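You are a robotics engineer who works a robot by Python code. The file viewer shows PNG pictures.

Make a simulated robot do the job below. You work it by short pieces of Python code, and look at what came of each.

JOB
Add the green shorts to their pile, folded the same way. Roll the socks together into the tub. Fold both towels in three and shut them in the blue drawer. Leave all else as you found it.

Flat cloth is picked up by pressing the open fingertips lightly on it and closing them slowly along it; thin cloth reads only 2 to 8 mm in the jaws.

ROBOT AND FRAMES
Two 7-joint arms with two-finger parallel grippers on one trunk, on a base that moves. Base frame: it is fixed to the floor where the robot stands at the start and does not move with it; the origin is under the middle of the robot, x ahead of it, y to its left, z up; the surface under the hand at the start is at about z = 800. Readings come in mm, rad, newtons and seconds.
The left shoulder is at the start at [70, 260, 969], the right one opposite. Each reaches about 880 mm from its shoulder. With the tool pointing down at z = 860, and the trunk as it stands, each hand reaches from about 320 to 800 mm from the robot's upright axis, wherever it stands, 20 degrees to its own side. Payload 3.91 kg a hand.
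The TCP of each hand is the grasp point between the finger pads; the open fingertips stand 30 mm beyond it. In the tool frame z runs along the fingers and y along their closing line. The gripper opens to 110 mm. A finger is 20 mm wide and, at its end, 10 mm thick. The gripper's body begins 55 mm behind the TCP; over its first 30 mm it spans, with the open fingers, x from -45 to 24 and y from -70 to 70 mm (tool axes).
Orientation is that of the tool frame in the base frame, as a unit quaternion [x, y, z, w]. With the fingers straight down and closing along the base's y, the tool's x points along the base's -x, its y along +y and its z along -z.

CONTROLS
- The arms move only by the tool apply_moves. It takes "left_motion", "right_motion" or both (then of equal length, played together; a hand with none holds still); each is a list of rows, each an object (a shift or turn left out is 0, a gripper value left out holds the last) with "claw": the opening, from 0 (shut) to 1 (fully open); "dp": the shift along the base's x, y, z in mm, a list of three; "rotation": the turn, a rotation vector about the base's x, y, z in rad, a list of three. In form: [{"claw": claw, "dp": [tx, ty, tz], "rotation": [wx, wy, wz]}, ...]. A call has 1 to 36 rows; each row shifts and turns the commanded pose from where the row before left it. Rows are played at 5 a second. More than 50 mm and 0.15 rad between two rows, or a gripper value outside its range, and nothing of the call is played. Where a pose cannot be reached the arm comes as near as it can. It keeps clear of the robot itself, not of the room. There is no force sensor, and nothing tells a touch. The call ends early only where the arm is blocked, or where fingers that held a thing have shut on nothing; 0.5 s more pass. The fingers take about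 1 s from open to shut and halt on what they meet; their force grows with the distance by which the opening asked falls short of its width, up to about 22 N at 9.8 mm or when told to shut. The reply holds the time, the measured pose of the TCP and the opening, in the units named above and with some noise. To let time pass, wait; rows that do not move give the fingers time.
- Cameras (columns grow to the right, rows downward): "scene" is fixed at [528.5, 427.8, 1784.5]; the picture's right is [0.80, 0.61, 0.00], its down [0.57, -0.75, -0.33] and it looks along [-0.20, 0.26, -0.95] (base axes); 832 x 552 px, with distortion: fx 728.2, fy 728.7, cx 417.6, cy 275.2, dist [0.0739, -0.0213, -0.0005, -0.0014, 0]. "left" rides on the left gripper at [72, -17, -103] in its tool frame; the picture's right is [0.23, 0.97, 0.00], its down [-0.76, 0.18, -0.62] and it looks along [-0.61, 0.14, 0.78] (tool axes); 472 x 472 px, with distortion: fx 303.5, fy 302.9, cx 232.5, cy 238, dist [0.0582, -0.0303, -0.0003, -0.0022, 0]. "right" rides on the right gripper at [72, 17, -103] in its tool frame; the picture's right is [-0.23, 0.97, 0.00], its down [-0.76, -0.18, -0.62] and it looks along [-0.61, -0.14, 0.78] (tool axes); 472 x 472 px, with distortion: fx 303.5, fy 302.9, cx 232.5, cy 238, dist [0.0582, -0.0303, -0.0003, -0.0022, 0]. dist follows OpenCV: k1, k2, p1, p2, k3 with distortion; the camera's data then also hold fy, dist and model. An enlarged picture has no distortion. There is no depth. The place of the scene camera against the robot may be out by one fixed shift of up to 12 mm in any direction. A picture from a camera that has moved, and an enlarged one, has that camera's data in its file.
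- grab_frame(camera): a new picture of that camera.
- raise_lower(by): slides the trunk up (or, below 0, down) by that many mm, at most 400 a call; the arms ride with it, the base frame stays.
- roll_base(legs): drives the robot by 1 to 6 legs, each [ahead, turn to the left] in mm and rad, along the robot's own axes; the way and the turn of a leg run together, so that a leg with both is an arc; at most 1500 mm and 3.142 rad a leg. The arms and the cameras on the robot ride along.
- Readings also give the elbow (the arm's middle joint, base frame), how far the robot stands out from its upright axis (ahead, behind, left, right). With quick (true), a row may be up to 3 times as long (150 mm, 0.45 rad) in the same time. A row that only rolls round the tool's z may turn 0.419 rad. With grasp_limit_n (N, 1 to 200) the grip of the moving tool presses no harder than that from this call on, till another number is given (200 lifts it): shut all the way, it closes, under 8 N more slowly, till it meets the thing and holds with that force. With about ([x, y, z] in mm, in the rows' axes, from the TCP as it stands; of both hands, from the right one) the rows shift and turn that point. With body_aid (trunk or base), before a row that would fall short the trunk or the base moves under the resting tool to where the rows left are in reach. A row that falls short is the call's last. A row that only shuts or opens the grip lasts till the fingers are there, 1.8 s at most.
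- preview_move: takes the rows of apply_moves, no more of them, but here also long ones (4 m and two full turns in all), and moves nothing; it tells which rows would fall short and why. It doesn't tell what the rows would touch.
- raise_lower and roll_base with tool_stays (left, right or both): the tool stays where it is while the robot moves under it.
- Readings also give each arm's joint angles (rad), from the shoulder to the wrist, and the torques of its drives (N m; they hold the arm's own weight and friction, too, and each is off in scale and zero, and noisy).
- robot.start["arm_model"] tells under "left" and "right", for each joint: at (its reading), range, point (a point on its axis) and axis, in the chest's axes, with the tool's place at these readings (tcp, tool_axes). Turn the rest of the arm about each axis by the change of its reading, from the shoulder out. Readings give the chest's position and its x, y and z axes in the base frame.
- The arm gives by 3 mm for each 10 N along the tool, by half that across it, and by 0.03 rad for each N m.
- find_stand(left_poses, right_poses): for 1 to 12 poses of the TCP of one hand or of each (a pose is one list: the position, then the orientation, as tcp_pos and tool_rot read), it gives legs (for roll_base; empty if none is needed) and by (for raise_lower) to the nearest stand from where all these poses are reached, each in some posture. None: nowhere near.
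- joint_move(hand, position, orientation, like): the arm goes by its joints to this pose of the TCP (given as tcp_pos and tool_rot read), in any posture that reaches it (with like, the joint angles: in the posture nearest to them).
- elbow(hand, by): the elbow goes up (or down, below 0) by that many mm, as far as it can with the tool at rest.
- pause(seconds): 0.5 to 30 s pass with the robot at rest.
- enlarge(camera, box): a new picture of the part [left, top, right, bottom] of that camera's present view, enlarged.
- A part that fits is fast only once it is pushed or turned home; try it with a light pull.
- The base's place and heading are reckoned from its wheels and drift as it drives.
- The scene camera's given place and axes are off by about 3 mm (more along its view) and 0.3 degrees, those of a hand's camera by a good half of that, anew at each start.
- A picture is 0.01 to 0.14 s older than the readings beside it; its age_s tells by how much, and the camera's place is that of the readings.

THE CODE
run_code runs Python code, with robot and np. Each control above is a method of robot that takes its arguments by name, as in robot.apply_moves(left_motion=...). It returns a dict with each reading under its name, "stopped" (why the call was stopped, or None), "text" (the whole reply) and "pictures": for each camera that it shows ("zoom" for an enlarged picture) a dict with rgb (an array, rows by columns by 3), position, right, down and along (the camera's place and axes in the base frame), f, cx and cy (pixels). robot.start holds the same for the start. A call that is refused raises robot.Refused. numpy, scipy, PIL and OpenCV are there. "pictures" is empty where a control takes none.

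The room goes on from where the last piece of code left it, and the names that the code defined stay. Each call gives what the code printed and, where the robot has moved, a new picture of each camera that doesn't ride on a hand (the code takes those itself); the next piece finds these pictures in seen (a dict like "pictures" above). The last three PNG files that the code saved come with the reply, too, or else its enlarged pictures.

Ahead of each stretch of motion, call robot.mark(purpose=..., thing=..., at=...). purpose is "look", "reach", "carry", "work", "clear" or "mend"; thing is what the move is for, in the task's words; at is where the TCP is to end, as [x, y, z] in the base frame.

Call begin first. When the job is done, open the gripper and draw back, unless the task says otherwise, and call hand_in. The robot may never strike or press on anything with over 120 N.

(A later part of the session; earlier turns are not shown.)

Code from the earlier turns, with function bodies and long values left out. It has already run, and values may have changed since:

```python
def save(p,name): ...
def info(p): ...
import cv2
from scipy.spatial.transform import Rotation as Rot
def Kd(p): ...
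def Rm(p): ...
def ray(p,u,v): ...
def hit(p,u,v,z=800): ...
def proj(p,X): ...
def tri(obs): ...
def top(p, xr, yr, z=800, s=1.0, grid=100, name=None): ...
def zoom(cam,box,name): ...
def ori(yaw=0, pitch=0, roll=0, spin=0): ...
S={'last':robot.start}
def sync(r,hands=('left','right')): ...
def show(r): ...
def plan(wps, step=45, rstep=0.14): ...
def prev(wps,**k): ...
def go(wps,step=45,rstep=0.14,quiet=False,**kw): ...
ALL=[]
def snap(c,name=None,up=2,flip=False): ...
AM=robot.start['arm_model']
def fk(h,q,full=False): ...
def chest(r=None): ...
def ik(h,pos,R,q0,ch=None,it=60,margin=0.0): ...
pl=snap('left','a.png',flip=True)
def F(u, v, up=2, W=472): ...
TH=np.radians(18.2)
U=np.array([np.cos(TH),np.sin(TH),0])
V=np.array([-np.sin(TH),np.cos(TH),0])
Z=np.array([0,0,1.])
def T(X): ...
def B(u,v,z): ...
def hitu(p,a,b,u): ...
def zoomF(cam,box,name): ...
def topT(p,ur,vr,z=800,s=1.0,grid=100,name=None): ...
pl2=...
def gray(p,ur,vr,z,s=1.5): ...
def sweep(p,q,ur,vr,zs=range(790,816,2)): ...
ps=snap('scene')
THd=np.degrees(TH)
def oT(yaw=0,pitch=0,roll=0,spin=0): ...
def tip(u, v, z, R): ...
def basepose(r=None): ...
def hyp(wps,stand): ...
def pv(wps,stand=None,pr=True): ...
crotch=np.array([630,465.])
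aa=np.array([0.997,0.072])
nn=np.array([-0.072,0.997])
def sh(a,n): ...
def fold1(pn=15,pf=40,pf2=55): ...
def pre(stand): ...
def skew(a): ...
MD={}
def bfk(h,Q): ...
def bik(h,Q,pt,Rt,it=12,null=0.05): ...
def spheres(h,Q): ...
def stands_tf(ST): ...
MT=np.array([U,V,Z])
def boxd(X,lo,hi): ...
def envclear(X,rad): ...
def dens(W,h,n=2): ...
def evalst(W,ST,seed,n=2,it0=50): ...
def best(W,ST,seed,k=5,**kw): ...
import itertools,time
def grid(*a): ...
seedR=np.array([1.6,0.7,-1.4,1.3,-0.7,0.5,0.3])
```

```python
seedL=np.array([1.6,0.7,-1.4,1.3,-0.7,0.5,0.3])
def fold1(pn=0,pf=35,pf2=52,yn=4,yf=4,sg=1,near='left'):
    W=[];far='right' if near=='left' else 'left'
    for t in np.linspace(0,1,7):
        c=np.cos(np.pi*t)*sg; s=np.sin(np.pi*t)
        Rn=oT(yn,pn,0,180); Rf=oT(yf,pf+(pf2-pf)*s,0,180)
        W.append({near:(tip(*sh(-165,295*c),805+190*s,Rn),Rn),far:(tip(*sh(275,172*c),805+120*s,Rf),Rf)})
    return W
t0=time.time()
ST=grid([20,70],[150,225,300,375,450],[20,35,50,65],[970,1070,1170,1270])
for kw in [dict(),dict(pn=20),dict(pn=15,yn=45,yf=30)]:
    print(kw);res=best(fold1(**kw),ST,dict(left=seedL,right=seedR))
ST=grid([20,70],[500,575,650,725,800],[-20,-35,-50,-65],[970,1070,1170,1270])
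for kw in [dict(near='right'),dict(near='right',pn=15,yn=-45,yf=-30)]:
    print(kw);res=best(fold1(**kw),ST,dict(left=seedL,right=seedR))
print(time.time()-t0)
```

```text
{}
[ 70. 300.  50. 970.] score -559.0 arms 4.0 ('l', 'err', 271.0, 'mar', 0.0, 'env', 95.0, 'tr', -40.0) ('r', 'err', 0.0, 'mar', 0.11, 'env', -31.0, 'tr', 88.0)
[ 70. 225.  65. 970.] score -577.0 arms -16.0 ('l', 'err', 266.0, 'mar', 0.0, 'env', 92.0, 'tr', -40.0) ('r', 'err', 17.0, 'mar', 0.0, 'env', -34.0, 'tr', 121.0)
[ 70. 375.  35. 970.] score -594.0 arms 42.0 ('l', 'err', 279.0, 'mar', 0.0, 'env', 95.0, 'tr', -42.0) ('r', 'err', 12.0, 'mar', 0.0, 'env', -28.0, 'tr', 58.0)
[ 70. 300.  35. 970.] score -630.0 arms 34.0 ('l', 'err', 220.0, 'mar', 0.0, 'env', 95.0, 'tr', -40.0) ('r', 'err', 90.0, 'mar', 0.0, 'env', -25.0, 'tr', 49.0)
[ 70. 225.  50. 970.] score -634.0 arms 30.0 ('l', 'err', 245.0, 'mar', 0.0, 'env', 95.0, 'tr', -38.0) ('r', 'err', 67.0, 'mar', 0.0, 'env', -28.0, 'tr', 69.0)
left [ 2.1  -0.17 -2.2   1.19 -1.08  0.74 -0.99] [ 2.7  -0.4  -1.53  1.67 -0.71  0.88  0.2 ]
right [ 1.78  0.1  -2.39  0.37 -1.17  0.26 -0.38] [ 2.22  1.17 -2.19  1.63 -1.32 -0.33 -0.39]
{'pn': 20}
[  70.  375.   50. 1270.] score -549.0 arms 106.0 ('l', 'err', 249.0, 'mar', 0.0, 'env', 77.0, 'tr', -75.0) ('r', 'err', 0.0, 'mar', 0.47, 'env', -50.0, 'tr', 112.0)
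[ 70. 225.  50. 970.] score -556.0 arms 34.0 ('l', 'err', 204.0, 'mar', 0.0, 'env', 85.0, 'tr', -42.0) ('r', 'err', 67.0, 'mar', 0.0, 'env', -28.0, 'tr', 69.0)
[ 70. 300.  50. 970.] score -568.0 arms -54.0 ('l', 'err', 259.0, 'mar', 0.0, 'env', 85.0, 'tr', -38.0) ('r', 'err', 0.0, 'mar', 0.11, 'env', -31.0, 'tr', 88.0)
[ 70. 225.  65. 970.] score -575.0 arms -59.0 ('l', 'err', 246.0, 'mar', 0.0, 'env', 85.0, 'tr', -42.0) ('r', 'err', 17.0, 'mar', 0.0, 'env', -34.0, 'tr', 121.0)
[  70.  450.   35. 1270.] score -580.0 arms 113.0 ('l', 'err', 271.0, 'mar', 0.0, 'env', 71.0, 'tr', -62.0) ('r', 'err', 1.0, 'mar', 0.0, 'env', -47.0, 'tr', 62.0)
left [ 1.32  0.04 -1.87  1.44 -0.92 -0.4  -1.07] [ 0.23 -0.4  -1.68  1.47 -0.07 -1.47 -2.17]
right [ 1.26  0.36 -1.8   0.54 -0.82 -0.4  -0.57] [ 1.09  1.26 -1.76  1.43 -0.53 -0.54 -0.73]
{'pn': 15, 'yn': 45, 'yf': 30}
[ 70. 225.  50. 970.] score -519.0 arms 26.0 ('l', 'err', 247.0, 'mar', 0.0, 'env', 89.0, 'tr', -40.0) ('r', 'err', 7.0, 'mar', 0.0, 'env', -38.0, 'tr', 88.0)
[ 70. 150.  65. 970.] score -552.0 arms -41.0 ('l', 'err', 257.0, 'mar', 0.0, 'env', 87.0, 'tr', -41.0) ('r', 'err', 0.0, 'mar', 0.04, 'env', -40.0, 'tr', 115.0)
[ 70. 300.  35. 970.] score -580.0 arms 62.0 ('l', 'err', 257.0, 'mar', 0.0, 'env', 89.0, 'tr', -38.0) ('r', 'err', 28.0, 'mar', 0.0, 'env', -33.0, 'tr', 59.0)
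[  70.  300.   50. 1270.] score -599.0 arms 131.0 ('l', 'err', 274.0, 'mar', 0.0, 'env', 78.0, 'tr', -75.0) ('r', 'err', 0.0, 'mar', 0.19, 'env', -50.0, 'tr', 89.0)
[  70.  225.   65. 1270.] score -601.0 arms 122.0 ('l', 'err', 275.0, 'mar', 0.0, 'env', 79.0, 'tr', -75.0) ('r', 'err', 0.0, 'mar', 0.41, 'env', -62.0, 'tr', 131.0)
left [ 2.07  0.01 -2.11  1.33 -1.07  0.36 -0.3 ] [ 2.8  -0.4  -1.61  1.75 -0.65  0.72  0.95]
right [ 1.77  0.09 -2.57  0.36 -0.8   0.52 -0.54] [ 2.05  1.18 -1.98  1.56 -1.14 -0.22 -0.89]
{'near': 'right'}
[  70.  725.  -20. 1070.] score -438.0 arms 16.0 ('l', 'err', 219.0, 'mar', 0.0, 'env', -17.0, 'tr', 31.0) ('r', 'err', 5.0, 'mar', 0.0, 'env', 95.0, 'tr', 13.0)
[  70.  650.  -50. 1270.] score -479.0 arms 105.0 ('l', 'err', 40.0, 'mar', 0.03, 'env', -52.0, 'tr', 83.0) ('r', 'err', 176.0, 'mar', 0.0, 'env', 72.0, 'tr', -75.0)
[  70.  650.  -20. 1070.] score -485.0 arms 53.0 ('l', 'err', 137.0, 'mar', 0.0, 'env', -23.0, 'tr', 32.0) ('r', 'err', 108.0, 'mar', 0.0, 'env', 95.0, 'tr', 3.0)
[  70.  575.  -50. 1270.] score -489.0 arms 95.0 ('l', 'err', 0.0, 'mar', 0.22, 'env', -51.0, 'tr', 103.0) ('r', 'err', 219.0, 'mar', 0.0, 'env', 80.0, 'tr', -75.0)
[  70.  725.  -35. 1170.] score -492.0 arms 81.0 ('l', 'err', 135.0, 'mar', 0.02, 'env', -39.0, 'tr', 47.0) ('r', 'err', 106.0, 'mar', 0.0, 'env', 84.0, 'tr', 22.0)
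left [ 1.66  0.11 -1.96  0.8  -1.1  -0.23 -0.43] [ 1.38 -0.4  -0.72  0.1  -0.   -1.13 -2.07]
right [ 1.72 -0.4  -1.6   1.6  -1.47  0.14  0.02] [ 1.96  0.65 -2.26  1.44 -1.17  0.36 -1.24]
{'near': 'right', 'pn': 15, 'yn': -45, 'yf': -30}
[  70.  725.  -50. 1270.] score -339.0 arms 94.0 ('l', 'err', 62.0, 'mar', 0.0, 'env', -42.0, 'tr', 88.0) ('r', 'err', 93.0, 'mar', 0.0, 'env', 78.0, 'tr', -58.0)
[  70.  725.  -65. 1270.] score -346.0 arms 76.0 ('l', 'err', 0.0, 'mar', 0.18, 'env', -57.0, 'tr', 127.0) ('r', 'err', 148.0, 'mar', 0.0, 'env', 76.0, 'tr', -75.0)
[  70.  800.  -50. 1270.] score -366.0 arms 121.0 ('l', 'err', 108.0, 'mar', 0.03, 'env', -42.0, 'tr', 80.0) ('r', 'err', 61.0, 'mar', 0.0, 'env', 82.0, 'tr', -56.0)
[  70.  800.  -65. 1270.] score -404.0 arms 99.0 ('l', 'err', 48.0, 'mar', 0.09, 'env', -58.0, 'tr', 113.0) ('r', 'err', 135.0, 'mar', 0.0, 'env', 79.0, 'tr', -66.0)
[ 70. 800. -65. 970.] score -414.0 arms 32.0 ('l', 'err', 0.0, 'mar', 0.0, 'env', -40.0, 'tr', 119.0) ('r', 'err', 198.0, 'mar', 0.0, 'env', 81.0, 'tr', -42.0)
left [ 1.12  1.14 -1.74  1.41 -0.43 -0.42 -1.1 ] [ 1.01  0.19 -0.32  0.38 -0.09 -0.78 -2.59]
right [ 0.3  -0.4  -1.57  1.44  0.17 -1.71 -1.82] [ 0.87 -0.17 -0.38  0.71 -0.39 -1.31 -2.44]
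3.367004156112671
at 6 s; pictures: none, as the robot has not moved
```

```python
print([T(hit(ps,a,b,0)).round() for a,b in[(0,0),(0,100),(0,300),(0,551),(200,0),(420,0)]])
def fold1(ts,pn=0,pf=35,pf2=60,yn=4,yf=4,af=262,nf=175):
    W=[]
    for t in ts:
        c=np.cos(np.pi*t); s=np.sin(np.pi*t)
        Rn=oT(yn if np.isscalar(yn) else yn[0]+(yn[1]-yn[0])*t,pn if np.isscalar(pn) else pn[0]+(pn[1]-pn[0])*t,0,180); Rf=oT(yf if np.isscalar(yf) else yf[0]+(yf[1]-yf[0])*t,pf+(pf2-pf)*s,0,180)
        W.append({'right':(tip(*sh(-165,295*c),805+180*s,Rn),Rn),'left':(tip(*sh(af,nf*c),805+110*s,Rf),Rf)})
    return W
ST=grid([30,75],[600,675,750,825],[-10,-20,-30,-40,-50,-60],[970,1070,1170,1270])
print('first half');r1=best(fold1([0,.17,.33,.5],pf=40),ST,dict(left=seedL,right=seedR))
print('second half');r2=best(fold1([.5,.67,.83,1],pf=45,yf=(4,-20),pn=(0,20)),ST,dict(left=seedL,right=seedR))
print('all');r3=best(fold1(np.linspace(0,1,7),pf=45,yf=(4,-25),pn=(0,20)),ST,dict(left=seedL,right=seedR))
```

```text
[array([-972., 1220.,    0.]), array([-813.,  927.,    0.]), array([-531.,  417.,    0.]), array([-233.,  -99.,    0.]), array([-442., 1417.,    0.]), array([ 163., 1632.,    0.])]
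first half
[  75.  750.  -20. 1070.] score 17.0 arms 31.0 ('l', 'err', 0.0, 'mar', 0.05, 'env', 19.0, 'tr', 35.0) ('r', 'err', 0.0, 'mar', 0.02, 'env', 95.0, 'tr', 18.0)
[ 75. 750. -20. 970.] score 12.0 arms 12.0 ('l', 'err', 0.0, 'mar', 0.01, 'env', 34.0, 'tr', 28.0) ('r', 'err', 0.0, 'mar', 0.08, 'env', 95.0, 'tr', -0.0)
[  75.  675.  -10. 1070.] score 8.0 arms 8.0 ('l', 'err', 0.0, 'mar', 0.03, 'env', 19.0, 'tr', 33.0) ('r', 'err', 0.0, 'mar', 0.0, 'env', 95.0, 'tr', 15.0)
[ 75. 675. -10. 970.] score -10.0 arms -10.0 ('l', 'err', 0.0, 'mar', 0.0, 'env', 35.0, 'tr', 26.0) ('r', 'err', 0.0, 'mar', 0.05, 'env', 95.0, 'tr', -3.0)
[  75.  675.  -10. 1170.] score -20.0 arms -9.0 ('l', 'err', 8.0, 'mar', 0.0, 'env', 18.0, 'tr', 25.0) ('r', 'err', 0.0, 'mar', 0.0, 'env', 95.0, 'tr', 30.0)
left [ 1.66  0.1  -1.94  0.94 -1.12 -0.39 -0.31] [ 1.47 -0.35 -1.12  0.26 -0.22 -1.08 -1.66]
right [ 1.99 -0.38 -1.87  1.75 -1.05  0.3   0.16] [ 2.41  0.31 -2.1   1.92 -1.07  0.67 -0.42]
second half
[ 75. 600. -30. 970.] score 34.0 arms 86.0 ('l', 'err', 0.0, 'mar', 0.31, 'env', 18.0, 'tr', 72.0) ('r', 'err', 0.0, 'mar', 0.33, 'env', 85.0, 'tr', 14.0)
[ 75. 675. -40. 970.] score 27.0 arms 82.0 ('l', 'err', 0.0, 'mar', 0.23, 'env', 19.0, 'tr', 77.0) ('r', 'err', 0.0, 'mar', 0.29, 'env', 85.0, 'tr', 7.0)
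[  75.  600.  -30. 1070.] score 23.0 arms 100.0 ('l', 'err', 0.0, 'mar', 0.35, 'env', 3.0, 'tr', 74.0) ('r', 'err', 0.0, 'mar', 0.32, 'env', 85.0, 'tr', 19.0)
[  30.  600.  -40. 1170.] score 19.0 arms 122.0 ('l', 'err', 0.0, 'mar', 0.38, 'env', -1.0, 'tr', 96.0) ('r', 'err', 0.0, 'mar', 0.04, 'env', 85.0, 'tr', 10.0)
[  30.  600.  -30. 1070.] score 19.0 arms 106.0 ('l', 'err', 6.0, 'mar', 0.12, 'env', 7.0, 'tr', 65.0) ('r', 'err', 0.0, 'mar', 0.25, 'env', 85.0, 'tr', 12.0)
left [ 2.07  0.43 -2.06  1.5  -1.16 -0.57 -0.18] [ 1.73 -0.01 -1.92  0.54 -0.95 -0.17 -0.8 ]
right [ 2.58 -0.07 -1.82  1.67 -0.99  0.8  -0.24] [ 2.14  0.52 -2.09  1.88 -0.96  0.16 -0.79]
all
[ 75. 825. -40. 970.] score -224.0 arms 59.0 ('l', 'err', 79.0, 'mar', 0.11, 'env', 28.0, 'tr', 56.0) ('r', 'err', 39.0, 'mar', 0.0, 'env', 85.0, 'tr', -16.0)
[ 75. 675. -20. 970.] score -224.0 arms 40.0 ('l', 'err', 63.0, 'mar', 0.0, 'env', 27.0, 'tr', 30.0) ('r', 'err', 52.0, 'mar', 0.0, 'env', 85.0, 'tr', -22.0)
[ 75. 750. -30. 970.] score -226.0 arms 56.0 ('l', 'err', 69.0, 'mar', 0.0, 'env', 27.0, 'tr', 40.0) ('r', 'err', 47.0, 'mar', 0.0, 'env', 85.0, 'tr', -22.0)
[ 75. 825. -30. 970.] score -254.0 arms 47.0 ('l', 'err', 134.0, 'mar', 0.0, 'env', 34.0, 'tr', 33.0) ('r', 'err', 0.0, 'mar', 0.09, 'env', 85.0, 'tr', 3.0)
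[  75.  750.  -30. 1070.] score -256.0 arms 75.0 ('l', 'err', 82.0, 'mar', 0.07, 'env', 12.0, 'tr', 42.0) ('r', 'err', 55.0, 'mar', 0.0, 'env', 85.0, 'tr', 1.0)
left [ 1.98  0.4  -2.22  1.37 -1.27 -0.31  0.12] [ 1.49 -0.19 -0.47  0.14 -0.   -0.93 -2.5 ]
right [ 2.06 -0.4  -1.56  1.56 -1.39  0.48 -0.33] [ 1.94  0.31 -2.2   0.89 -0.97  0.64 -1.57]
at 6 s; pictures: none, as the robot has not moved
```

```python
def qnow(h): return np.array(S['last'][h+'_joint angles'])
def solve(h,pos,R,seed,it=60):
    c,Rc=chest();Q,e=bik(h,np.array([seed],float),(Rc.T@(np.array(pos)-c))[None],(Rc.T@R.as_matrix())[None],it);return Q[0],e[0]
def jpath(h,q1,n=11):
    c,Rc=chest();Q=np.linspace(qnow(h),q1,n);p,R,pts,_=bfk(h,Q);X,rad=spheres(h,Q);X=T(X@Rc.T+c)
    print('tcp',T(p@Rc.T+c).round().tolist());print('env',envclear(X,rad).round())
for pos,R in [([400,280,1040],ori(-65,25)),([380,300,1020],ori(-60,20)),([420,250,1020],ori(-55,25))]:
    q,e=solve('left',pos,R,[1.9,0.5,-1.9,1.9,-1.0,0.3,1.2]);print(q.round(2),e.round(1));jpath('left',q)
for pos,R in [([450,-180,1040],ori(-110,10))]:
    q,e=solve('right',pos,R,qnow('right'));print(q.round(2),e.round(1))
    pv([dict(right=(pos,R))])
```

```text
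[ 2.68  0.95 -1.9   2.09 -1.25  0.81  1.8 ] 0.0
tcp [[401.0, 421.0, 1129.0], [398.0, 452.0, 1081.0], [409.0, 455.0, 1033.0], [432.0, 432.0, 994.0], [457.0, 389.0, 971.0], [478.0, 336.0, 965.0], [490.0, 279.0, 972.0], [492.0, 226.0, 987.0], [486.0, 183.0, 1004.0], [476.0, 154.0, 1022.0], [467.0, 141.0, 1040.0]]
env [232. 232. 232. 220. 189. 180. 162. 170. 173. 176. 185.]
[ 2.73  0.97 -1.94  2.18 -1.31  0.8   1.87] 0.0
tcp [[401.0, 421.0, 1129.0], [395.0, 453.0, 1079.0], [404.0, 455.0, 1028.0], [424.0, 431.0, 986.0], [448.0, 388.0, 962.0], [466.0, 335.0, 954.0], [476.0, 280.0, 959.0], [477.0, 231.0, 971.0], [471.0, 194.0, 986.0], [462.0, 172.0, 1002.0], [455.0, 166.0, 1020.0]]
env [232. 232. 232. 213. 182. 171. 163. 171. 189. 195. 201.]
[ 2.6   0.89 -1.86  2.15 -1.18  0.66  2.08] 0.0
tcp [[401.0, 421.0, 1129.0], [402.0, 451.0, 1080.0], [417.0, 452.0, 1030.0], [442.0, 427.0, 990.0], [469.0, 380.0, 966.0], [491.0, 322.0, 959.0], [502.0, 260.0, 965.0], [503.0, 203.0, 978.0], [495.0, 155.0, 992.0], [485.0, 123.0, 1006.0], [477.0, 106.0, 1020.0]]
env [232. 232. 232. 216. 185. 174. 159. 171. 174. 177. 184.]
[ 2.72  0.13 -2.33  1.69 -1.25  1.09 -1.62] 0.0
None every row is in reach
at 6 s; pictures: scene
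```

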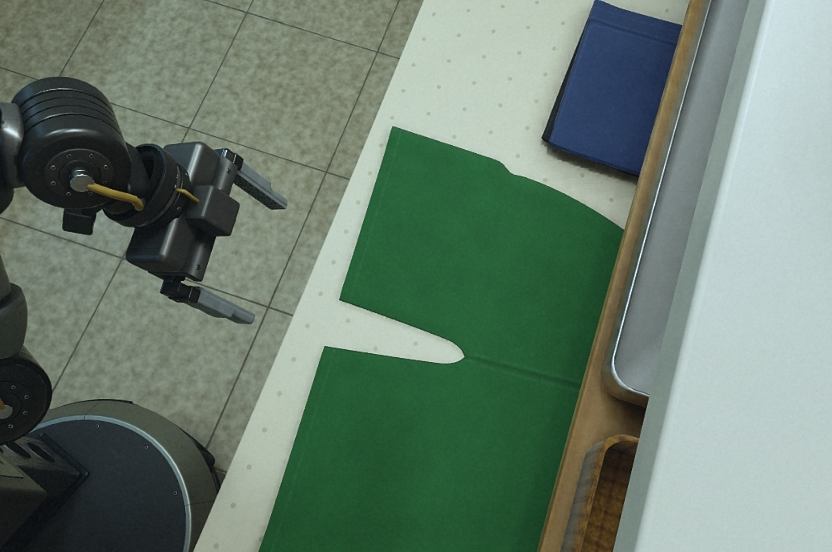

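```python
robot.mark(purpose='reach',thing='green shorts (travel posture, on the way to the stand before them)',at=[450,-180,1040])
r=go([dict(right=([450,-180,1040],ori(-110,10)))],quiet=True)
pos,R=[420,280,1030],ori(-60,25)
q,e=solve('left',pos,R,[1.9,0.5,-1.9,1.9,-1.0,0.3,1.2])
r=robot.joint_move(hand='left',position=pos,orientation=R.as_quat().tolist(),like=q.tolist()); sync(r); show(r)
def drive(legs,**k):
    r=robot.roll_base(legs=[[float(a),float(np.radians(b))] for a,b in legs],**k); sync(r); show(r)
    b,h,cz=basepose(r); print('  stand',T(b)[:2].round(),round(np.degrees(h)-THd,1),r['stands out'])
    if r['stopped']: print(r['text'])
    return r
r=drive([(0,102)])
a=snap('left','a.png',flip=True);b=snap('right','b.png',flip=True)
```

```text
Traceback (most recent call last):
  File "code15", line 6, in <module>
    r=robot.joint_move(hand='left',position=pos,orientation=R.as_quat().tolist(),like=q.tolist()); sync(r); show(r)
Refused: it found no way there; nothing moved
at 9 s; pictures: scene
```

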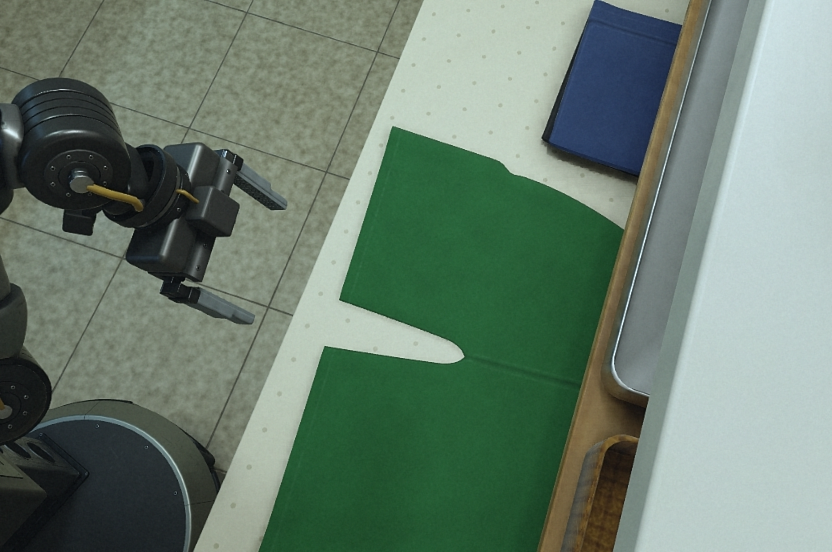

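```python
def drive(legs,**k):
    r=robot.roll_base(legs=[[float(a),float(np.radians(b))] for a,b in legs],**k); sync(r); show(r)
    b,h,cz=basepose(r); print('  stand',T(b)[:2].round(),round(np.degrees(h)-THd,1),r['stands out'])
    if r['stopped']: print(r['text'])
    return r
c,Rc=chest();cands=[]
for x in(420,480):
  for y in(280,350):
    for z in(960,1000):
      for seed in([1.9,0.5,-1.9,1.9,-1.0,0.3,1.2],[1.2,1.0,-1.3,1.9,-1.0,-.3,1.2]):
        pos=[x,y,z];R=ori(-60,25);q,e=solve('left',pos,R,seed,it=14)
        p=bfk('left',np.linspace(qnow('left'),q,21))[0]+c
        print(pos,q.round(2),e.round(1),'sink',(z-p[:,2].min()).round(),'umax',T(p)[:,0].max().round())
```

```text
[420, 280, 960] [ 2.45  1.02 -1.82  2.23 -1.21  0.57  1.92] 0.0 sink 30.0 umax 499.0
[420, 280, 960] [ 2.32  1.03 -1.65  2.22 -1.31  0.56  1.91] 0.0 sink 29.0 umax 499.0
[420, 280, 1000] [ 2.54  0.98 -1.84  2.14 -1.25  0.66  1.89] 0.0 sink 52.0 umax 501.0
[420, 280, 1000] [ 2.47  0.99 -1.73  2.14 -1.31  0.66  1.88] 0.0 sink 51.0 umax 501.0
[420, 350, 960] [ 2.54  1.15 -1.93  2.12 -1.34  0.62  1.64] 0.0 sink 41.0 umax 508.0
[420, 350, 960] [ 2.5   1.15 -1.87  2.12 -1.37  0.62  1.64] 0.0 sink 39.0 umax 508.0
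[420, 350, 1000] [ 2.64  1.08 -1.98  2.04 -1.37  0.71  1.61] 0.0 sink 64.0 umax 509.0
[420, 350, 1000] [ 2.63  1.09 -1.96  2.04 -1.38  0.71  1.61] 0.0 sink 64.0 umax 509.0
[480, 280, 960] [ 2.39  0.92 -1.91  2.01 -1.19  0.54  1.77] 0.0 sink 38.0 umax 543.0
[480, 280, 960] [ 2.3   0.94 -1.77  2.   -1.28  0.53  1.75] 0.0 sink 37.0 umax 544.0
[480, 280, 1000] [ 2.48  0.88 -1.93  1.93 -1.21  0.64  1.74] 0.0 sink 61.0 umax 545.0
[480, 280, 1000] [ 2.43  0.89 -1.84  1.93 -1.28  0.62  1.73] 0.0 sink 60.0 umax 546.0
[480, 350, 960] [ 2.47  1.02 -2.01  1.91 -1.27  0.6   1.53] 0.0 sink 48.0 umax 565.0
[480, 350, 960] [ 2.42  1.03 -1.93  1.91 -1.32  0.59  1.52] 0.0 sink 46.0 umax 565.0
[480, 350, 1000] [ 2.56  0.97 -2.06  1.83 -1.3   0.69  1.49] 0.0 sink 72.0 umax 565.0
[480, 350, 1000] [ 2.55  0.97 -2.03  1.83 -1.32  0.68  1.49] 0.0 sink 72.0 umax 565.0
at 9 s; pictures: none, as the robot has not moved
```

```python
pos,R=[420,280,960],ori(-60,25)
q,e=solve('left',pos,R,[1.9,0.5,-1.9,1.9,-1.0,0.3,1.2],it=14)
r=robot.joint_move(hand='left',position=pos,orientation=R.as_quat().tolist(),like=q.tolist()); sync(r); show(r)
robot.mark(purpose='reach',thing='green shorts (drive to the stand before them)',at=B(450,740,960).tolist())
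r=drive([(0,102)])
a=snap('left','a.png',flip=True);b=snap('right','b.png',flip=True)
```

```text
t 13.7 stopped: None base [-2.0, -1.1, 0.002] chest z 969.1
  left [420.0, 279.7, 960.0] z [ 0.21 -0.37 -0.91] y [ 0.86  0.51 -0.  ] w 110.0 elb [226.0, 568.0, 1127.0] q [ 2.39  1.03 -1.74  2.22 -1.26  0.56  1.92]
  right [449.4, -180.1, 1039.7] z [-0.06 -0.16 -0.98] y [ 0.94 -0.35  0.  ] w 110.0 elb [245.9, -288.0, 1305.0] q [ 2.71  0.13 -2.31  1.69 -1.28  1.08 -1.62]
t 18.4 stopped: None base [3.4, 2.6, 1.819] chest z 969.1
  left [-373.4, 339.3, 959.9] z [ 0.31  0.3  -0.91] y [-0.7   0.72 -0.  ] w 110.0 elb [-606.0, 80.0, 1127.0] q [ 2.39  1.03 -1.73  2.22 -1.26  0.56  1.92]
  right [66.0, 479.8, 1039.8] z [ 0.17 -0.02 -0.98] y [ 0.11  0.99 -0.  ] w 110.0 elb [219.0, 308.0, 1305.0] q [ 2.71  0.13 -2.31  1.69 -1.28  1.08 -1.63]
  stand [4. 1.] 86.0 [520.0, 280.0, 640.0, 360.0]
pic 9 left [-439.  250. 1023.]
pic 10 right [ -21.  506. 1128.]
at 18 s; pictures: scene, a.png, b.png
```

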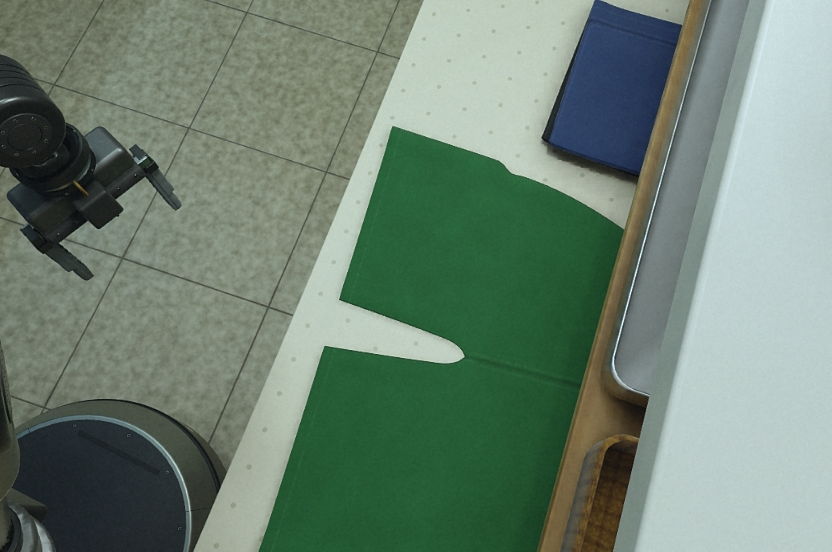

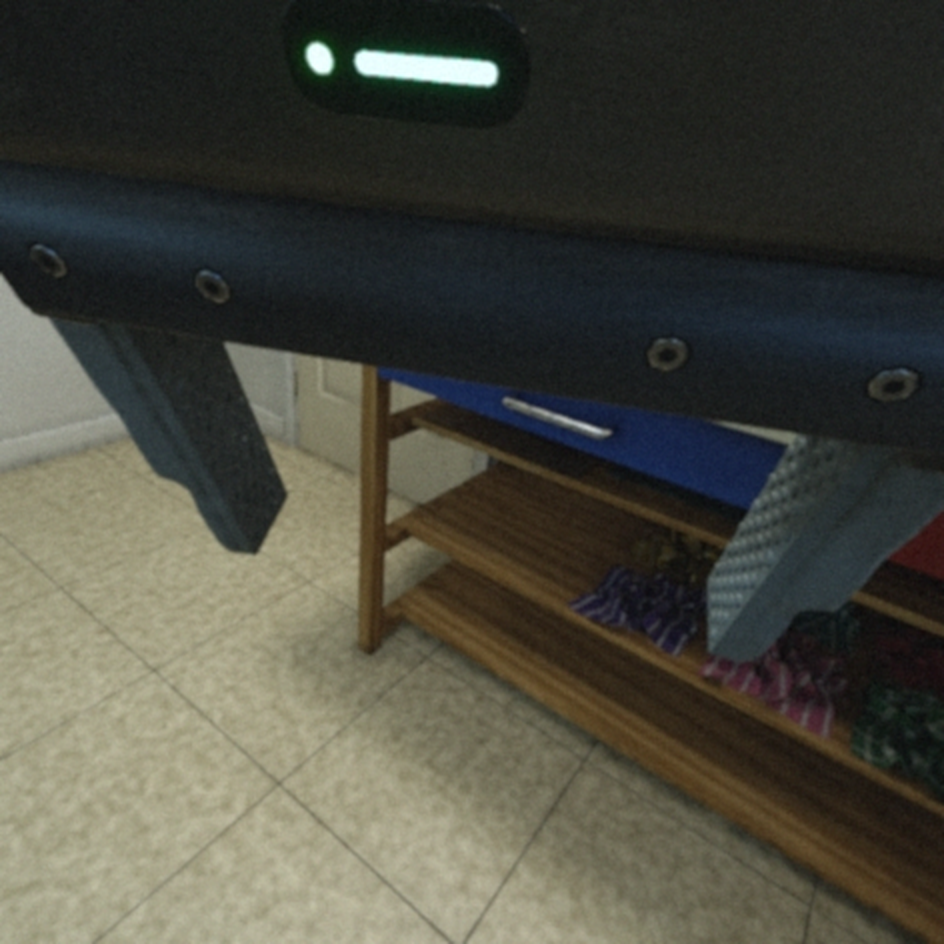

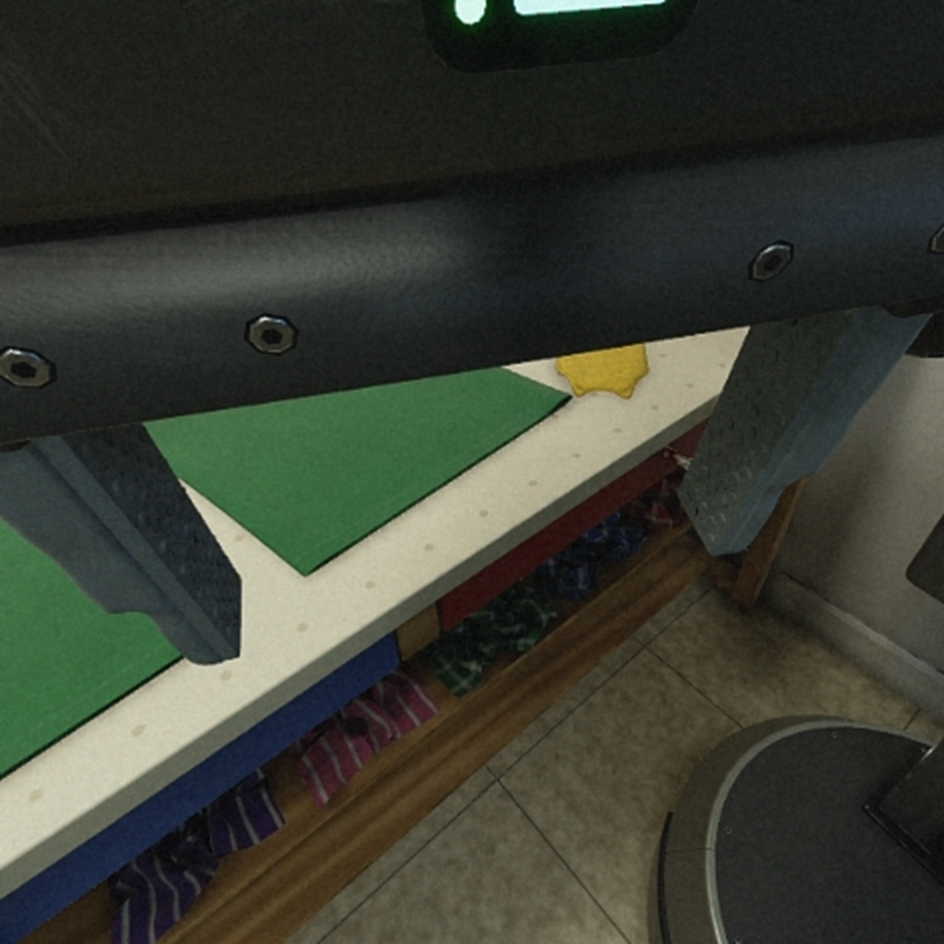

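```python
pa,pb=ALL[9],ALL[10]
print('leg foot',T(hit(pa,*F(368,652),0)).round(),T(hit(pb,*F(745,603),0)).round())
print('shorts corners by right cam',T(hit(pb,*F(306,574),802)).round(),T(hit(pb,*F(570,397),802)).round(),'edge',T(hit(pb,*F(0,868),800)).round(),T(hit(pb,*F(715,400),800)).round())
print('scene',T(hit(ps,325,346.5,802)).round(),T(hit(ps,339.5,300,802)).round(),T(hit(ps,392.5,127,802)).round())
for u in(390,410,430):
    print(u,'blue bottom',hitu(pa,*F(383,381),u).round(),hitu(pa,*F(745,510),u).round(),hitu(pb,*F(400,668),u).round(),hitu(pb,*F(20,940),u).round(),'handle',hitu(pa,*F(503,402),u-35).round(),hitu(pa,*F(612,434),u-35).round())
for u in(400,450,500):
    print(u,'low shelf',hitu(pa,*F(405,630),u).round(),hitu(pa,*F(900,935),u).round(),hitu(pb,*F(285,940),u).round(),hitu(pb,*F(700,580),u).round())
zoomF('left',[340,300,740,700],'a.png')
topT(pb,(300,700),(-100,700),z=802,s=1.6,name='b.png')
```

```text
leg foot [ 391. 1136.    0.] [ 453. -418.    0.]
shorts corners by right cam [426. 433. 802.] [461. 152. 802.] edge [358. 622. 800.] [376.  57. 800.]
scene [439. 421. 802.] [434. 490. 802.] [411. 774. 802.]
390 blue bottom [ 390. 1114.  655.] [390. 487. 671.] [390. 396. 690.] [390. 669. 675.] handle [355. 833. 712.] [355. 659. 722.]
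410 blue bottom [ 410. 1134.  645.] [410. 490. 662.] [410. 389. 655.] [410. 684. 639.] handle [375. 846. 704.] [375. 667. 714.]
430 blue bottom [ 430. 1155.  635.] [430. 493. 652.] [430. 382. 620.] [430. 698. 603.] handle [395. 859. 695.] [395. 676. 705.]
400 low shelf [ 400. 1036.  122.] [400. 154. 177.] [400. 578. 350.] [400. -74. 411.]
450 low shelf [ 450. 1081.   61.] [450. 139. 119.] [450. 596. 202.] [ 450. -181.  274.]
500 low shelf [ 500. 1125.    0.] [500. 124.  62.] [500. 613.  53.] [ 500. -288.  137.]
at 18 s; pictures: a.png, b.png
```

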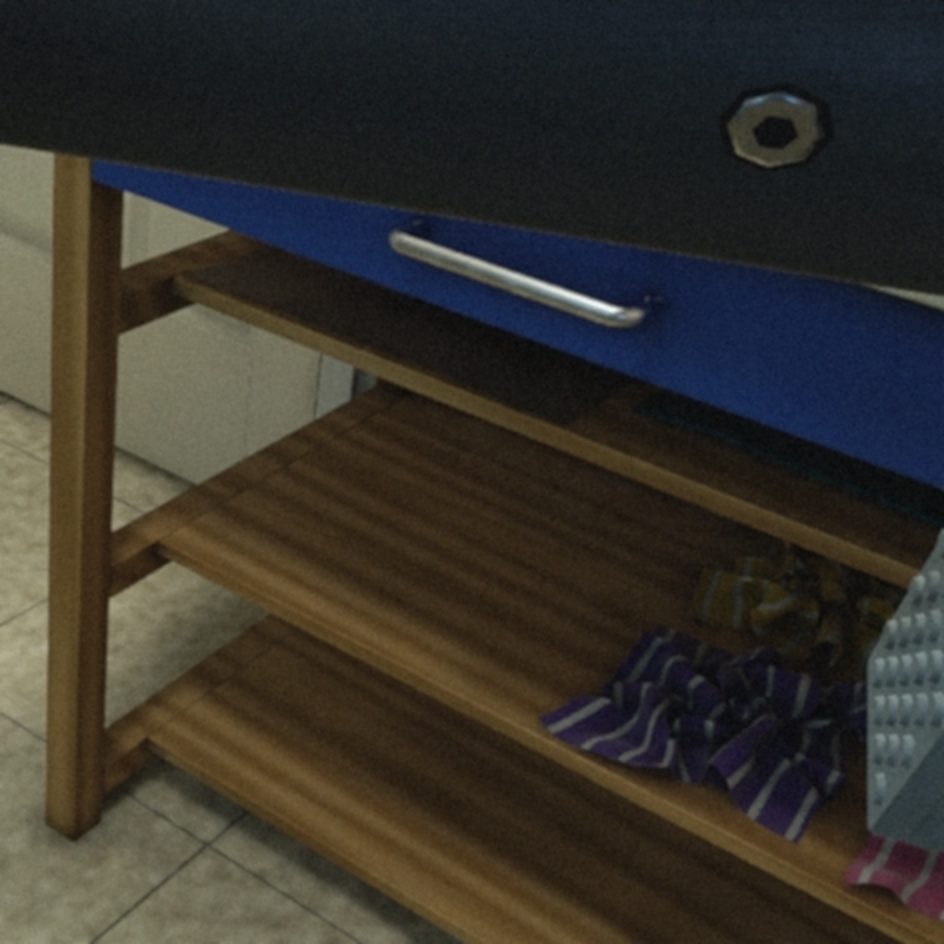

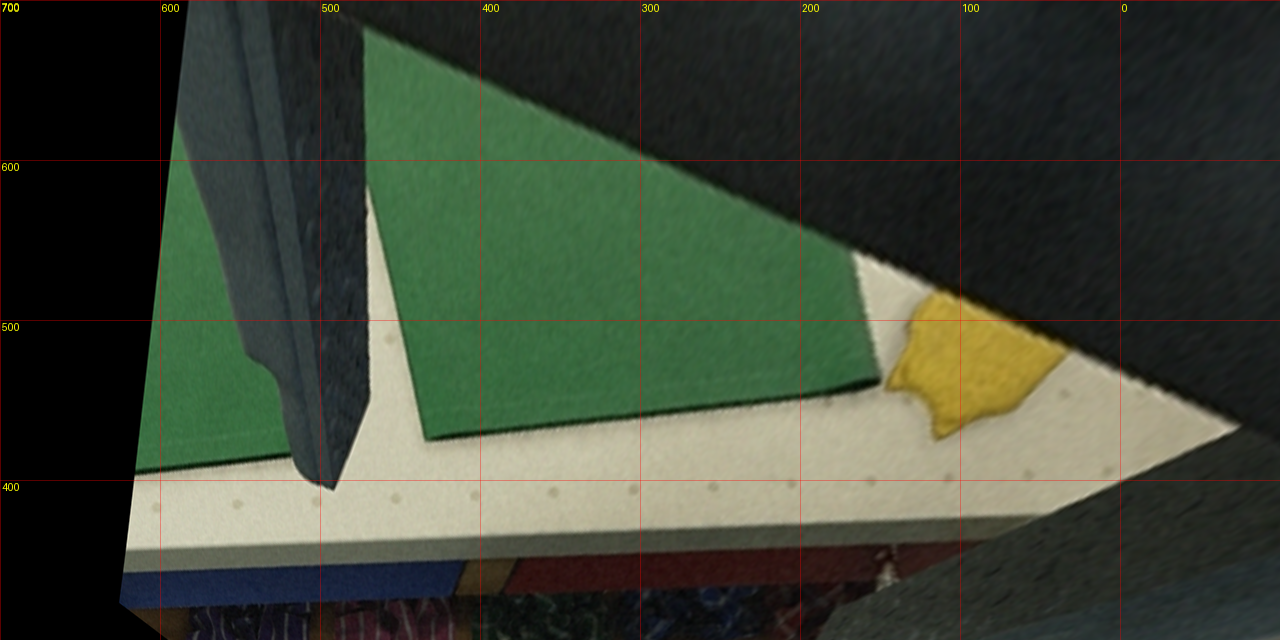

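```python
from scipy import ndimage as ndi
from scipy.optimize import least_squares
LOC={'th':TH,'off':np.zeros(3)}
def RW(): return Rot.from_euler('z',-LOC['th'])
def T(X): return RW().apply(np.array(X,float).reshape(-1,3)).reshape(np.shape(X))+LOC['off']
def B(u,v,z): return RW().inv().apply(np.array([u,v,z],float)-LOC['off'])
def oT(yaw=0,pitch=0,roll=0,spin=0): return RW().inv()*ori(yaw,pitch,roll,spin)
def toW(p,th=None,off=None):
    th=LOC['th'] if th is None else th; off=LOC['off'] if off is None else off
    q=dict(p);M=Rot.from_euler('z',-th).as_matrix()
    for k in('position','right','down','along'): q[k]=M@np.array(p[k],float)
    q['position']=q['position']+off; return q
def dots(pw,ur=(385,975),vr=(-460,1160),s=1.0,dbg=None):
    a=np.array(top(pw,ur,vr,800,s,grid=0)).astype(np.float32)
    g=np.log(a.sum(2)+10); bg=cv2.medianBlur(a.astype(np.uint8),21).astype(np.float32)
    d=cv2.GaussianBlur(np.log(bg.sum(2)+10)-g,(0,0),2.0*s)
    mx=bg.max(2);sat=(mx-bg.min(2))/(mx+1)
    ok=(mx>85)&(sat<0.3)
    sm=cv2.GaussianBlur(g,(0,0),1.5);ring=np.zeros((27,27),np.uint8);cv2.circle(ring,(13,13),12,1,2)
    ok&=(cv2.dilate(sm,ring)-cv2.erode(sm,ring))<0.12
    pk=(d==ndi.maximum_filter(d,15))&(d>0.035)&(d<0.4)&ok
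    out=[]
    for i,j in zip(*np.nonzero(pk)):
        if i<6 or j<6 or i>d.shape[0]-7 or j>d.shape[1]-7: continue
        w=np.maximum(d[i-6:i+7,j-6:j+7]-d[i,j]*.4,0);ci,cj=ndi.center_of_mass(w)
        out.append((ur[1]-(i-6+ci)/s,vr[1]-(j-6+cj)/s))
    return np.array(out).reshape(-1,2)
W0=[toW(p) for p in ALL]
for i in(1,6,7,3,5,10):
    D=dots(W0[i]);z=np.exp(2j*np.pi*D/50).mean(0);print(i,len(D),(np.angle(z)/2/np.pi*50).round(1),np.abs(z).round(2))
D=dots(W0[7]);print(D.round().tolist())
D=dots(W0[5]);print(D.round().tolist())
```

```text
1 25 [ 8.5 -8.5] [1.   0.28]
6 14 [ 7.4 18.8] [0.96 0.27]
7 35 [ 7.3 19.7] [0.97 0.02]
3 24 [ 9.6 18.8] [0.97 0.02]
5 37 [ 4.5 -9.1] [1.  0.3]
10 20 [-0.2 -0.8] [0.53 0.33]
[[971.0, 193.0], [958.0, -429.0], [957.0, 217.0], [956.0, -379.0], [907.0, 192.0], [907.0, -356.0], [907.0, -406.0], [857.0, 216.0], [857.0, 166.0], [857.0, -381.0], [857.0, -430.0], [808.0, -405.0], [757.0, 166.0], [708.0, -357.0], [707.0, 141.0], [707.0, -306.0], [707.0, -406.0], [657.0, 116.0], [657.0, 67.0], [657.0, -331.0], [657.0, -381.0], [657.0, -431.0], [607.0, 41.0], [607.0, -257.0], [607.0, -307.0], [607.0, -357.0], [608.0, -406.0], [557.0, -382.0], [557.0, -431.0], [557.0, -282.0], [557.0, -332.0], [508.0, -357.0], [507.0, -158.0], [507.0, -307.0], [457.0, -283.0]]
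[[757.0, 1116.0], [605.0, 1041.0], [605.0, 991.0], [605.0, 941.0], [605.0, 891.0], [605.0, 841.0], [605.0, 791.0], [555.0, 1016.0], [555.0, 966.0], [555.0, 915.0], [555.0, 866.0], [555.0, 816.0], [555.0, 466.0], [505.0, 991.0], [505.0, 941.0], [505.0, 890.0], [505.0, 841.0], [454.0, 1016.0], [454.0, 966.0], [454.0, 916.0], [454.0, 866.0], [454.0, 816.0], [454.0, 466.0], [404.0, 991.0], [404.0, 941.0], [404.0, 891.0], [404.0, 841.0], [404.0, 791.0], [404.0, 591.0], [404.0, 541.0], [404.0, 491.0], [404.0, 441.0], [404.0, 391.0], [404.0, 341.0], [404.0, 291.0], [404.0, 241.0], [403.0, 191.0]]
at 18 s; pictures: none, as the robot has not moved
```

```python
def node(D):
    k=np.round((D[:,0]-7.3)/50);off=np.where(k%2==1,17.7,42.7)
    return np.stack([k*50+7.3,np.round((D[:,1]-off)/50)*50+off],1)
# scene camera
pw=W0[5];D=dots(pw);Nn=node(D);uv=proj(pw,np.c_[D,np.full(len(D),800)])
def adj(p,x):
    q=dict(p);M=Rot.from_rotvec(x[3:]).as_matrix()
    for k in('right','down','along'):q[k]=M@p[k]
    q['position']=p['position']+x[:3];return q
f=lambda x:np.r_[(proj(adj(pw,x),np.c_[Nn,np.full(len(D),800)])-uv).ravel()/0.3,x[:3]/6,x[3:]/0.005]
sol=least_squares(f,np.zeros(6),loss='soft_l1');print(sol.x.round(4),np.abs(sol.fun[:-6]).mean()*.3)
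SC=adj(pw,sol.x)
def scene():
    p=robot.grab_frame(camera='scene')['pictures']['scene'];q=dict(SC);q['rgb']=p['rgb'];return q
def standW(r=None):
    b,h,cz=basepose(r);return T(b)[:2],np.degrees(h-LOC['th']),cz
def shiftloc(dth,dx,about):
    # new world = rotate old world by dth about 'about' then shift
    M=Rot.from_euler('z',dth);a=np.r_[about,0]
    LOC['off']=M.apply(LOC['off']-a)+a+np.r_[dx,0];LOC['th']-=dth
def reloc(raws,rng=2.0,tr=15,apply=True):
    D=np.vstack([dots(toW(p),ur=(350,1010)) for p in raws]);c=standW()[0]
    if len(D)<4: print('few dots',len(D));return
    def tf(x):
        M=np.array([[np.cos(x[0]),-np.sin(x[0])],[np.sin(x[0]),np.cos(x[0])]]);return (D-c)@M.T+c+x[1:]
    bestx=None
    for a in np.radians(np.arange(-rng,rng+.01,0.25)):
        for dx in np.arange(-tr,tr+1,3):
            for dy in np.arange(-tr,tr+1,3):
                x=np.array([a,dx,dy]);E=tf(x);s_=np.exp(-((E-node(E))**2).sum(1)/18).sum()-0.002*(dx*dx+dy*dy)
                if bestx is None or s_>bestx[0]:bestx=(s_,x)
    x=bestx[1];E=tf(x);Nn=node(E);ok=np.linalg.norm(E-Nn,axis=1)<6
    sol=least_squares(lambda x:np.r_[(tf(x)-Nn)[ok].ravel(),x[0]*30,x[1:]*.05],x,loss='soft_l1');x=sol.x
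    print('reloc dots',ok.sum(),'/',len(D),'dth',np.degrees(x[0]).round(2),'shift',x[1:].round(1),'rms',np.sqrt((sol.fun[:-3]**2).mean()).round(2))
    if apply: shiftloc(x[0],x[1:],c);print('  stand',np.round(standW()[0]),round(standW()[1],1))
shiftloc(np.radians(-1.8),[0,0],standW()[0])
reloc([pb])
w=toW(pb);print('corners',hit(w,*F(306,574),802).round(),hit(w,*F(570,397),802).round(),'edge',hit(w,*F(0,868)).round(),hit(w,*F(715,400)).round())
print('scene',[hit(SC,a,b,802).round() for a,b in[(325,346.5),(339.5,300),(392.5,127),(465,356)]])
w=toW(pa)
def hitu(p,a,b,u):
    r=ray(p,a,b);o=np.array(p['position']);return o+r*(u-o[0])/r[0]
print(hit(w,*F(368,652),0).round())
for u in(400,415,430):print(u,hitu(w,*F(383,381),u).round(),hitu(w,*F(745,510),u).round(),hitu(toW(pb),*F(400,668),u).round(),hitu(toW(pb),*F(20,940),u).round(),'handle',hitu(w,*F(503,402),u-35).round(),hitu(w,*F(612,434),u-35).round())
for u in(450,480,510):print(u,hitu(w,*F(405,630),u).round(),hitu(w,*F(900,935),u).round(),hitu(toW(pb),*F(285,940),u).round())
```

```text
[ 4.4849e+00  1.1278e+00 -1.5976e+00  1.2000e-03  1.1000e-03  1.2000e-03] 0.1755718479364117
reloc dots 12 / 25 dth -0.36 shift [0.5 4.2] rms 0.59
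  stand [5. 6.] 83.9
corners [442. 421. 802.] [467. 139. 802.] edge [382. 613. 800.] [378.  47. 800.]
scene [array([442., 423., 802.]), array([437., 492., 802.]), array([414., 776., 802.]), array([628., 473., 802.])]
[ 434. 1125.    0.]
400 [ 400. 1073.  671.] [400. 475. 675.] [400. 388. 699.] [400. 648. 702.] handle [365. 810. 722.] [365. 644. 729.]
415 [ 415. 1087.  664.] [415. 477. 668.] [415. 382. 672.] [415. 658. 676.] handle [380. 819. 715.] [380. 650. 722.]
430 [ 430. 1101.  656.] [430. 479. 661.] [430. 376. 646.] [430. 668. 650.] handle [395. 828. 709.] [395. 655. 716.]
450 [ 450. 1033.  110.] [450. 128. 126.] [450. 576. 268.]
480 [ 480. 1058.   74.] [480. 118.  91.] [480. 585. 180.]
510 [ 510. 1083.   39.] [510. 108.  56.] [510. 594.  92.]
at 18 s; pictures: none, as the robot has not moved
```

```python
# all planning is now in the table frame: u into the table, v along it to the left
def O(yaw=0,pitch=0,roll=0,spin=180): return ori(yaw,pitch,roll,spin)
def tp(u,v,z,R): return (np.array([u,v,z],float)-30*R.as_matrix()[:,2],R)
MT=np.eye(3)
crotch=np.array([630,470.]);aa=np.array([0.9972,0.075]);nn=np.array([-0.075,0.9972])
def lerp(a,t): return a if np.isscalar(a) else a[0]+(a[1]-a[0])*t
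def fold1(ts,pn=0,pf=35,pf2=60,yn=4,yf=4,af=262,nf=175,an=-160):
    W=[]
    for t in ts:
        c=np.cos(np.pi*t); s=np.sin(np.pi*t)
        Rn=O(lerp(yn,t),lerp(pn,t)); p0=lerp(pf,t);Rf=O(lerp(yf,t),p0+(pf2-p0)*s)
        W.append({'right':tp(*sh(an,295*c),805+180*s,Rn),'left':tp(*sh(af,nf*c),805+110*s,Rf)})
    return W
ST=grid([60,90,120,150],[650,700,750,800,850],[-15,-22,-30,-37,-45],[970,1040,1110,1180])
for kw in [dict(pf=(40,48),yf=(-10,-25),pn=(0,20),yn=(4,-10)),dict(pf=(40,48),yf=(-20,-30),pn=(-10,25),yn=(4,-20)),dict(pf=(40,48),yf=(-20,-30),pn=(15,25),yn=(20,-20),af=245,an=-145)]:
    print(kw);r3=best(fold1(np.linspace(0,1,7),**kw),ST,dict(left=seedL,right=seedR),k=4)
```

```text
{'pf': (40, 48), 'yf': (-10, -25), 'pn': (0, 20), 'yn': (4, -10)}
[150. 700. -22. 970.] score -63.0 arms 61.0 ('l', 'err', 4.0, 'mar', 0.0, 'env', -7.0, 'tr', 28.0) ('r', 'err', 27.0, 'mar', 0.0, 'env', 85.0, 'tr', -28.0)
[150. 850. -45. 970.] score -92.0 arms 66.0 ('l', 'err', 27.0, 'mar', 0.13, 'env', -61.0, 'tr', 56.0) ('r', 'err', 0.0, 'mar', 0.0, 'env', 85.0, 'tr', -14.0)
[120. 800. -37. 970.] score -97.0 arms 71.0 ('l', 'err', 34.0, 'mar', 0.02, 'env', -22.0, 'tr', 44.0) ('r', 'err', 18.0, 'mar', 0.0, 'env', 85.0, 'tr', -18.0)
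[120. 750. -30. 970.] score -103.0 arms 73.0 ('l', 'err', 26.0, 'mar', 0.04, 'env', -5.0, 'tr', 37.0) ('r', 'err', 27.0, 'mar', 0.0, 'env', 85.0, 'tr', -26.0)
left [ 2.03  0.43 -2.1   1.71 -1.11 -0.32 -0.12] [ 1.43 -0.4  -0.62  0.29 -0.16 -0.95 -2.32]
right [ 2.4  -0.4  -1.72  1.87 -0.82  0.58  0.42] [ 2.28  0.98 -2.16  2.08 -1.17  0.08 -0.71]
{'pf': (40, 48), 'yf': (-20, -30), 'pn': (-10, 25), 'yn': (4, -20)}
[150. 650. -15. 970.] score -95.0 arms 61.0 ('l', 'err', 1.0, 'mar', 0.0, 'env', 8.0, 'tr', 29.0) ('r', 'err', 47.0, 'mar', 0.0, 'env', 81.0, 'tr', -25.0)
[150. 800. -30. 970.] score -98.0 arms 76.0 ('l', 'err', 46.0, 'mar', 0.0, 'env', -31.0, 'tr', 31.0) ('r', 'err', 0.0, 'mar', 0.05, 'env', 81.0, 'tr', -4.0)
[150. 700. -22. 970.] score -109.0 arms 71.0 ('l', 'err', 22.0, 'mar', 0.0, 'env', -7.0, 'tr', 30.0) ('r', 'err', 35.0, 'mar', 0.0, 'env', 81.0, 'tr', -23.0)
[150. 750. -30. 970.] score -112.0 arms 79.0 ('l', 'err', 22.0, 'mar', 0.0, 'env', -33.0, 'tr', 33.0) ('r', 'err', 31.0, 'mar', 0.0, 'env', 81.0, 'tr', -24.0)
left [ 1.95  0.5  -1.96  1.69 -1.   -0.31 -0.5 ] [ 1.46 -0.4  -0.75  0.31 -0.47 -0.83 -2.11]
right [ 2.33 -0.4  -1.77  1.73 -0.83  0.79  0.42] [ 2.4   1.04 -2.21  2.41 -1.26 -0.09 -0.2 ]
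{'pf': (40, 48), 'yf': (-20, -30), 'pn': (15, 25), 'yn': (20, -20), 'af': 245, 'an': -145}
[150. 700. -22. 970.] score -44.0 arms 69.0 ('l', 'err', 13.0, 'mar', 0.0, 'env', -5.0, 'tr', 31.0) ('r', 'err', 14.0, 'mar', 0.0, 'env', 81.0, 'tr', -18.0)
[ 150.  800.  -37. 1040.] score -55.0 arms 97.0 ('l', 'err', 2.0, 'mar', 0.1, 'env', -75.0, 'tr', 44.0) ('r', 'err', 2.0, 'mar', 0.0, 'env', 81.0, 'tr', 8.0)
[150. 650. -15. 970.] score -69.0 arms 60.0 ('l', 'err', 0.0, 'mar', 0.0, 'env', 17.0, 'tr', 31.0) ('r', 'err', 34.0, 'mar', 0.0, 'env', 81.0, 'tr', -26.0)
[ 90. 850. -45. 970.] score -71.0 arms 93.0 ('l', 'err', 40.0, 'mar', 0.0, 'env', -15.0, 'tr', 55.0) ('r', 'err', 0.0, 'mar', 0.03, 'env', 81.0, 'tr', -2.0)
left [ 2.01  0.53 -2.03  1.81 -1.06 -0.35 -0.3 ] [ 1.73 -0.4  -2.21  0.41 -0.78  0.07 -0.64]
right [ 2.24 -0.4  -1.53  1.99 -1.13  0.2   0.21] [ 2.26  0.94 -2.15  2.13 -1.16 -0.06 -0.47]
at 18 s; pictures: none, as the robot has not moved
```

```python
us,vs,zs,hs=[60,90,120],[650,700,750,800,850],[970,1030,1090,1150],[-5,-12,-19,-26,-33,-40,-47,-54,-61]
ST=grid(us,vs,hs,zs)
kw=dict(pf=(40,42),yf=(0,-10),pn=(0,15),yn=(4,4),pf2=62,af=255,an=-155)
for tm in(0.4,0.5):
    a=evalst(fold1(np.linspace(0,tm,4),**kw),ST,dict(left=seedL,right=seedR));b=evalst(fold1(np.linspace(tm,1,4),**kw),ST,dict(left=seedL,right=seedR))
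    sa=a['score'].reshape(len(us),len(vs),len(hs),len(zs));sb=b['score'].reshape(sa.shape)
    m=np.minimum(sa.max(2),sb.max(2))
    for idx in np.argsort(-m.ravel())[:6]:
        i,j,k=np.unravel_index(idx,m.shape);print(tm,us[i],vs[j],zs[k],'h1',hs[sa[i,j,:,k].argmax()],sa[i,j,:,k].round().tolist(),'h2',hs[sb[i,j,:,k].argmax()],sb[i,j,:,k].round().tolist())
```

```text
0.4 120 700 1030 h1 -5 [32.0, 18.0, -56.0, -182.0, -295.0, -371.0, -430.0, -519.0, -684.0] h2 -33 [-589.0, -546.0, -359.0, -82.0, 21.0, -19.0, -9.0, -25.0, -220.0]
0.4 120 650 1030 h1 -5 [13.0, -85.0, -211.0, -330.0, -400.0, -463.0, -525.0, -653.0, -1019.0] h2 -26 [-467.0, -319.0, -153.0, 27.0, 16.0, -1.0, -19.0, -128.0, -317.0]
0.4 120 650 970 h1 -5 [12.0, -51.0, -176.0, -264.0, -302.0, -358.0, -409.0, -575.0, -937.0] h2 -33 [-653.0, -425.0, -147.0, -45.0, 17.0, 0.0, -13.0, -80.0, -297.0]
0.4 90 650 1090 h1 -5 [10.0, -66.0, -172.0, -301.0, -434.0, -558.0, -658.0, -739.0, -813.0] h2 -33 [-625.0, -300.0, -165.0, -28.0, 18.0, 0.0, -79.0, -207.0, -333.0]
0.4 90 700 1090 h1 -5 [17.0, 11.0, -48.0, -157.0, -287.0, -431.0, -545.0, -643.0, -745.0] h2 -40 [-769.0, -392.0, -330.0, -132.0, -48.0, 9.0, -9.0, -100.0, -245.0]
0.4 120 700 970 h1 -5 [21.0, 16.0, -18.0, -133.0, -232.0, -280.0, -336.0, -427.0, -628.0] h2 -40 [-396.0, -441.0, -342.0, -76.0, -80.0, 9.0, -3.0, -17.0, -199.0]
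0.5 90 750 1030 h1 -19 [-185.0, 11.0, 24.0, -47.0, -181.0, -318.0, -423.0, -481.0, -521.0] h2 -47 [-701.0, -609.0, -480.0, -224.0, -127.0, -35.0, 26.0, 8.0, -29.0]
0.5 90 700 1030 h1 -12 [10.0, 20.0, -66.0, -202.0, -330.0, -432.0, -472.0, -510.0, -665.0] h2 -40 [-732.0, -628.0, -307.0, -115.0, -26.0, 33.0, 14.0, -4.0, -87.0]
0.5 120 700 1030 h1 -12 [12.0, 18.0, -56.0, -178.0, -298.0, -371.0, -429.0, -512.0, -682.0] h2 -33 [-503.0, -593.0, -324.0, -92.0, 25.0, 12.0, 1.0, -17.0, -73.0]
0.5 120 700 970 h1 -12 [11.0, 17.0, -15.0, -129.0, -228.0, -280.0, -336.0, -432.0, -629.0] h2 -47 [-505.0, -353.0, -295.0, -77.0, -86.0, 9.0, 17.0, -2.0, -60.0]
0.5 120 650 1030 h1 -5 [13.0, -85.0, -208.0, -320.0, -392.0, -462.0, -525.0, -648.0, -1020.0] h2 -26 [-553.0, -338.0, -127.0, 42.0, 26.0, 8.0, -10.0, -26.0, -172.0]
0.5 120 650 970 h1 -5 [12.0, -49.0, -165.0, -260.0, -302.0, -356.0, -409.0, -575.0, -930.0] h2 -33 [-421.0, -270.0, -154.0, -99.0, 44.0, 26.0, 7.0, -11.0, -150.0]
at 18 s; pictures: none, as the robot has not moved
```

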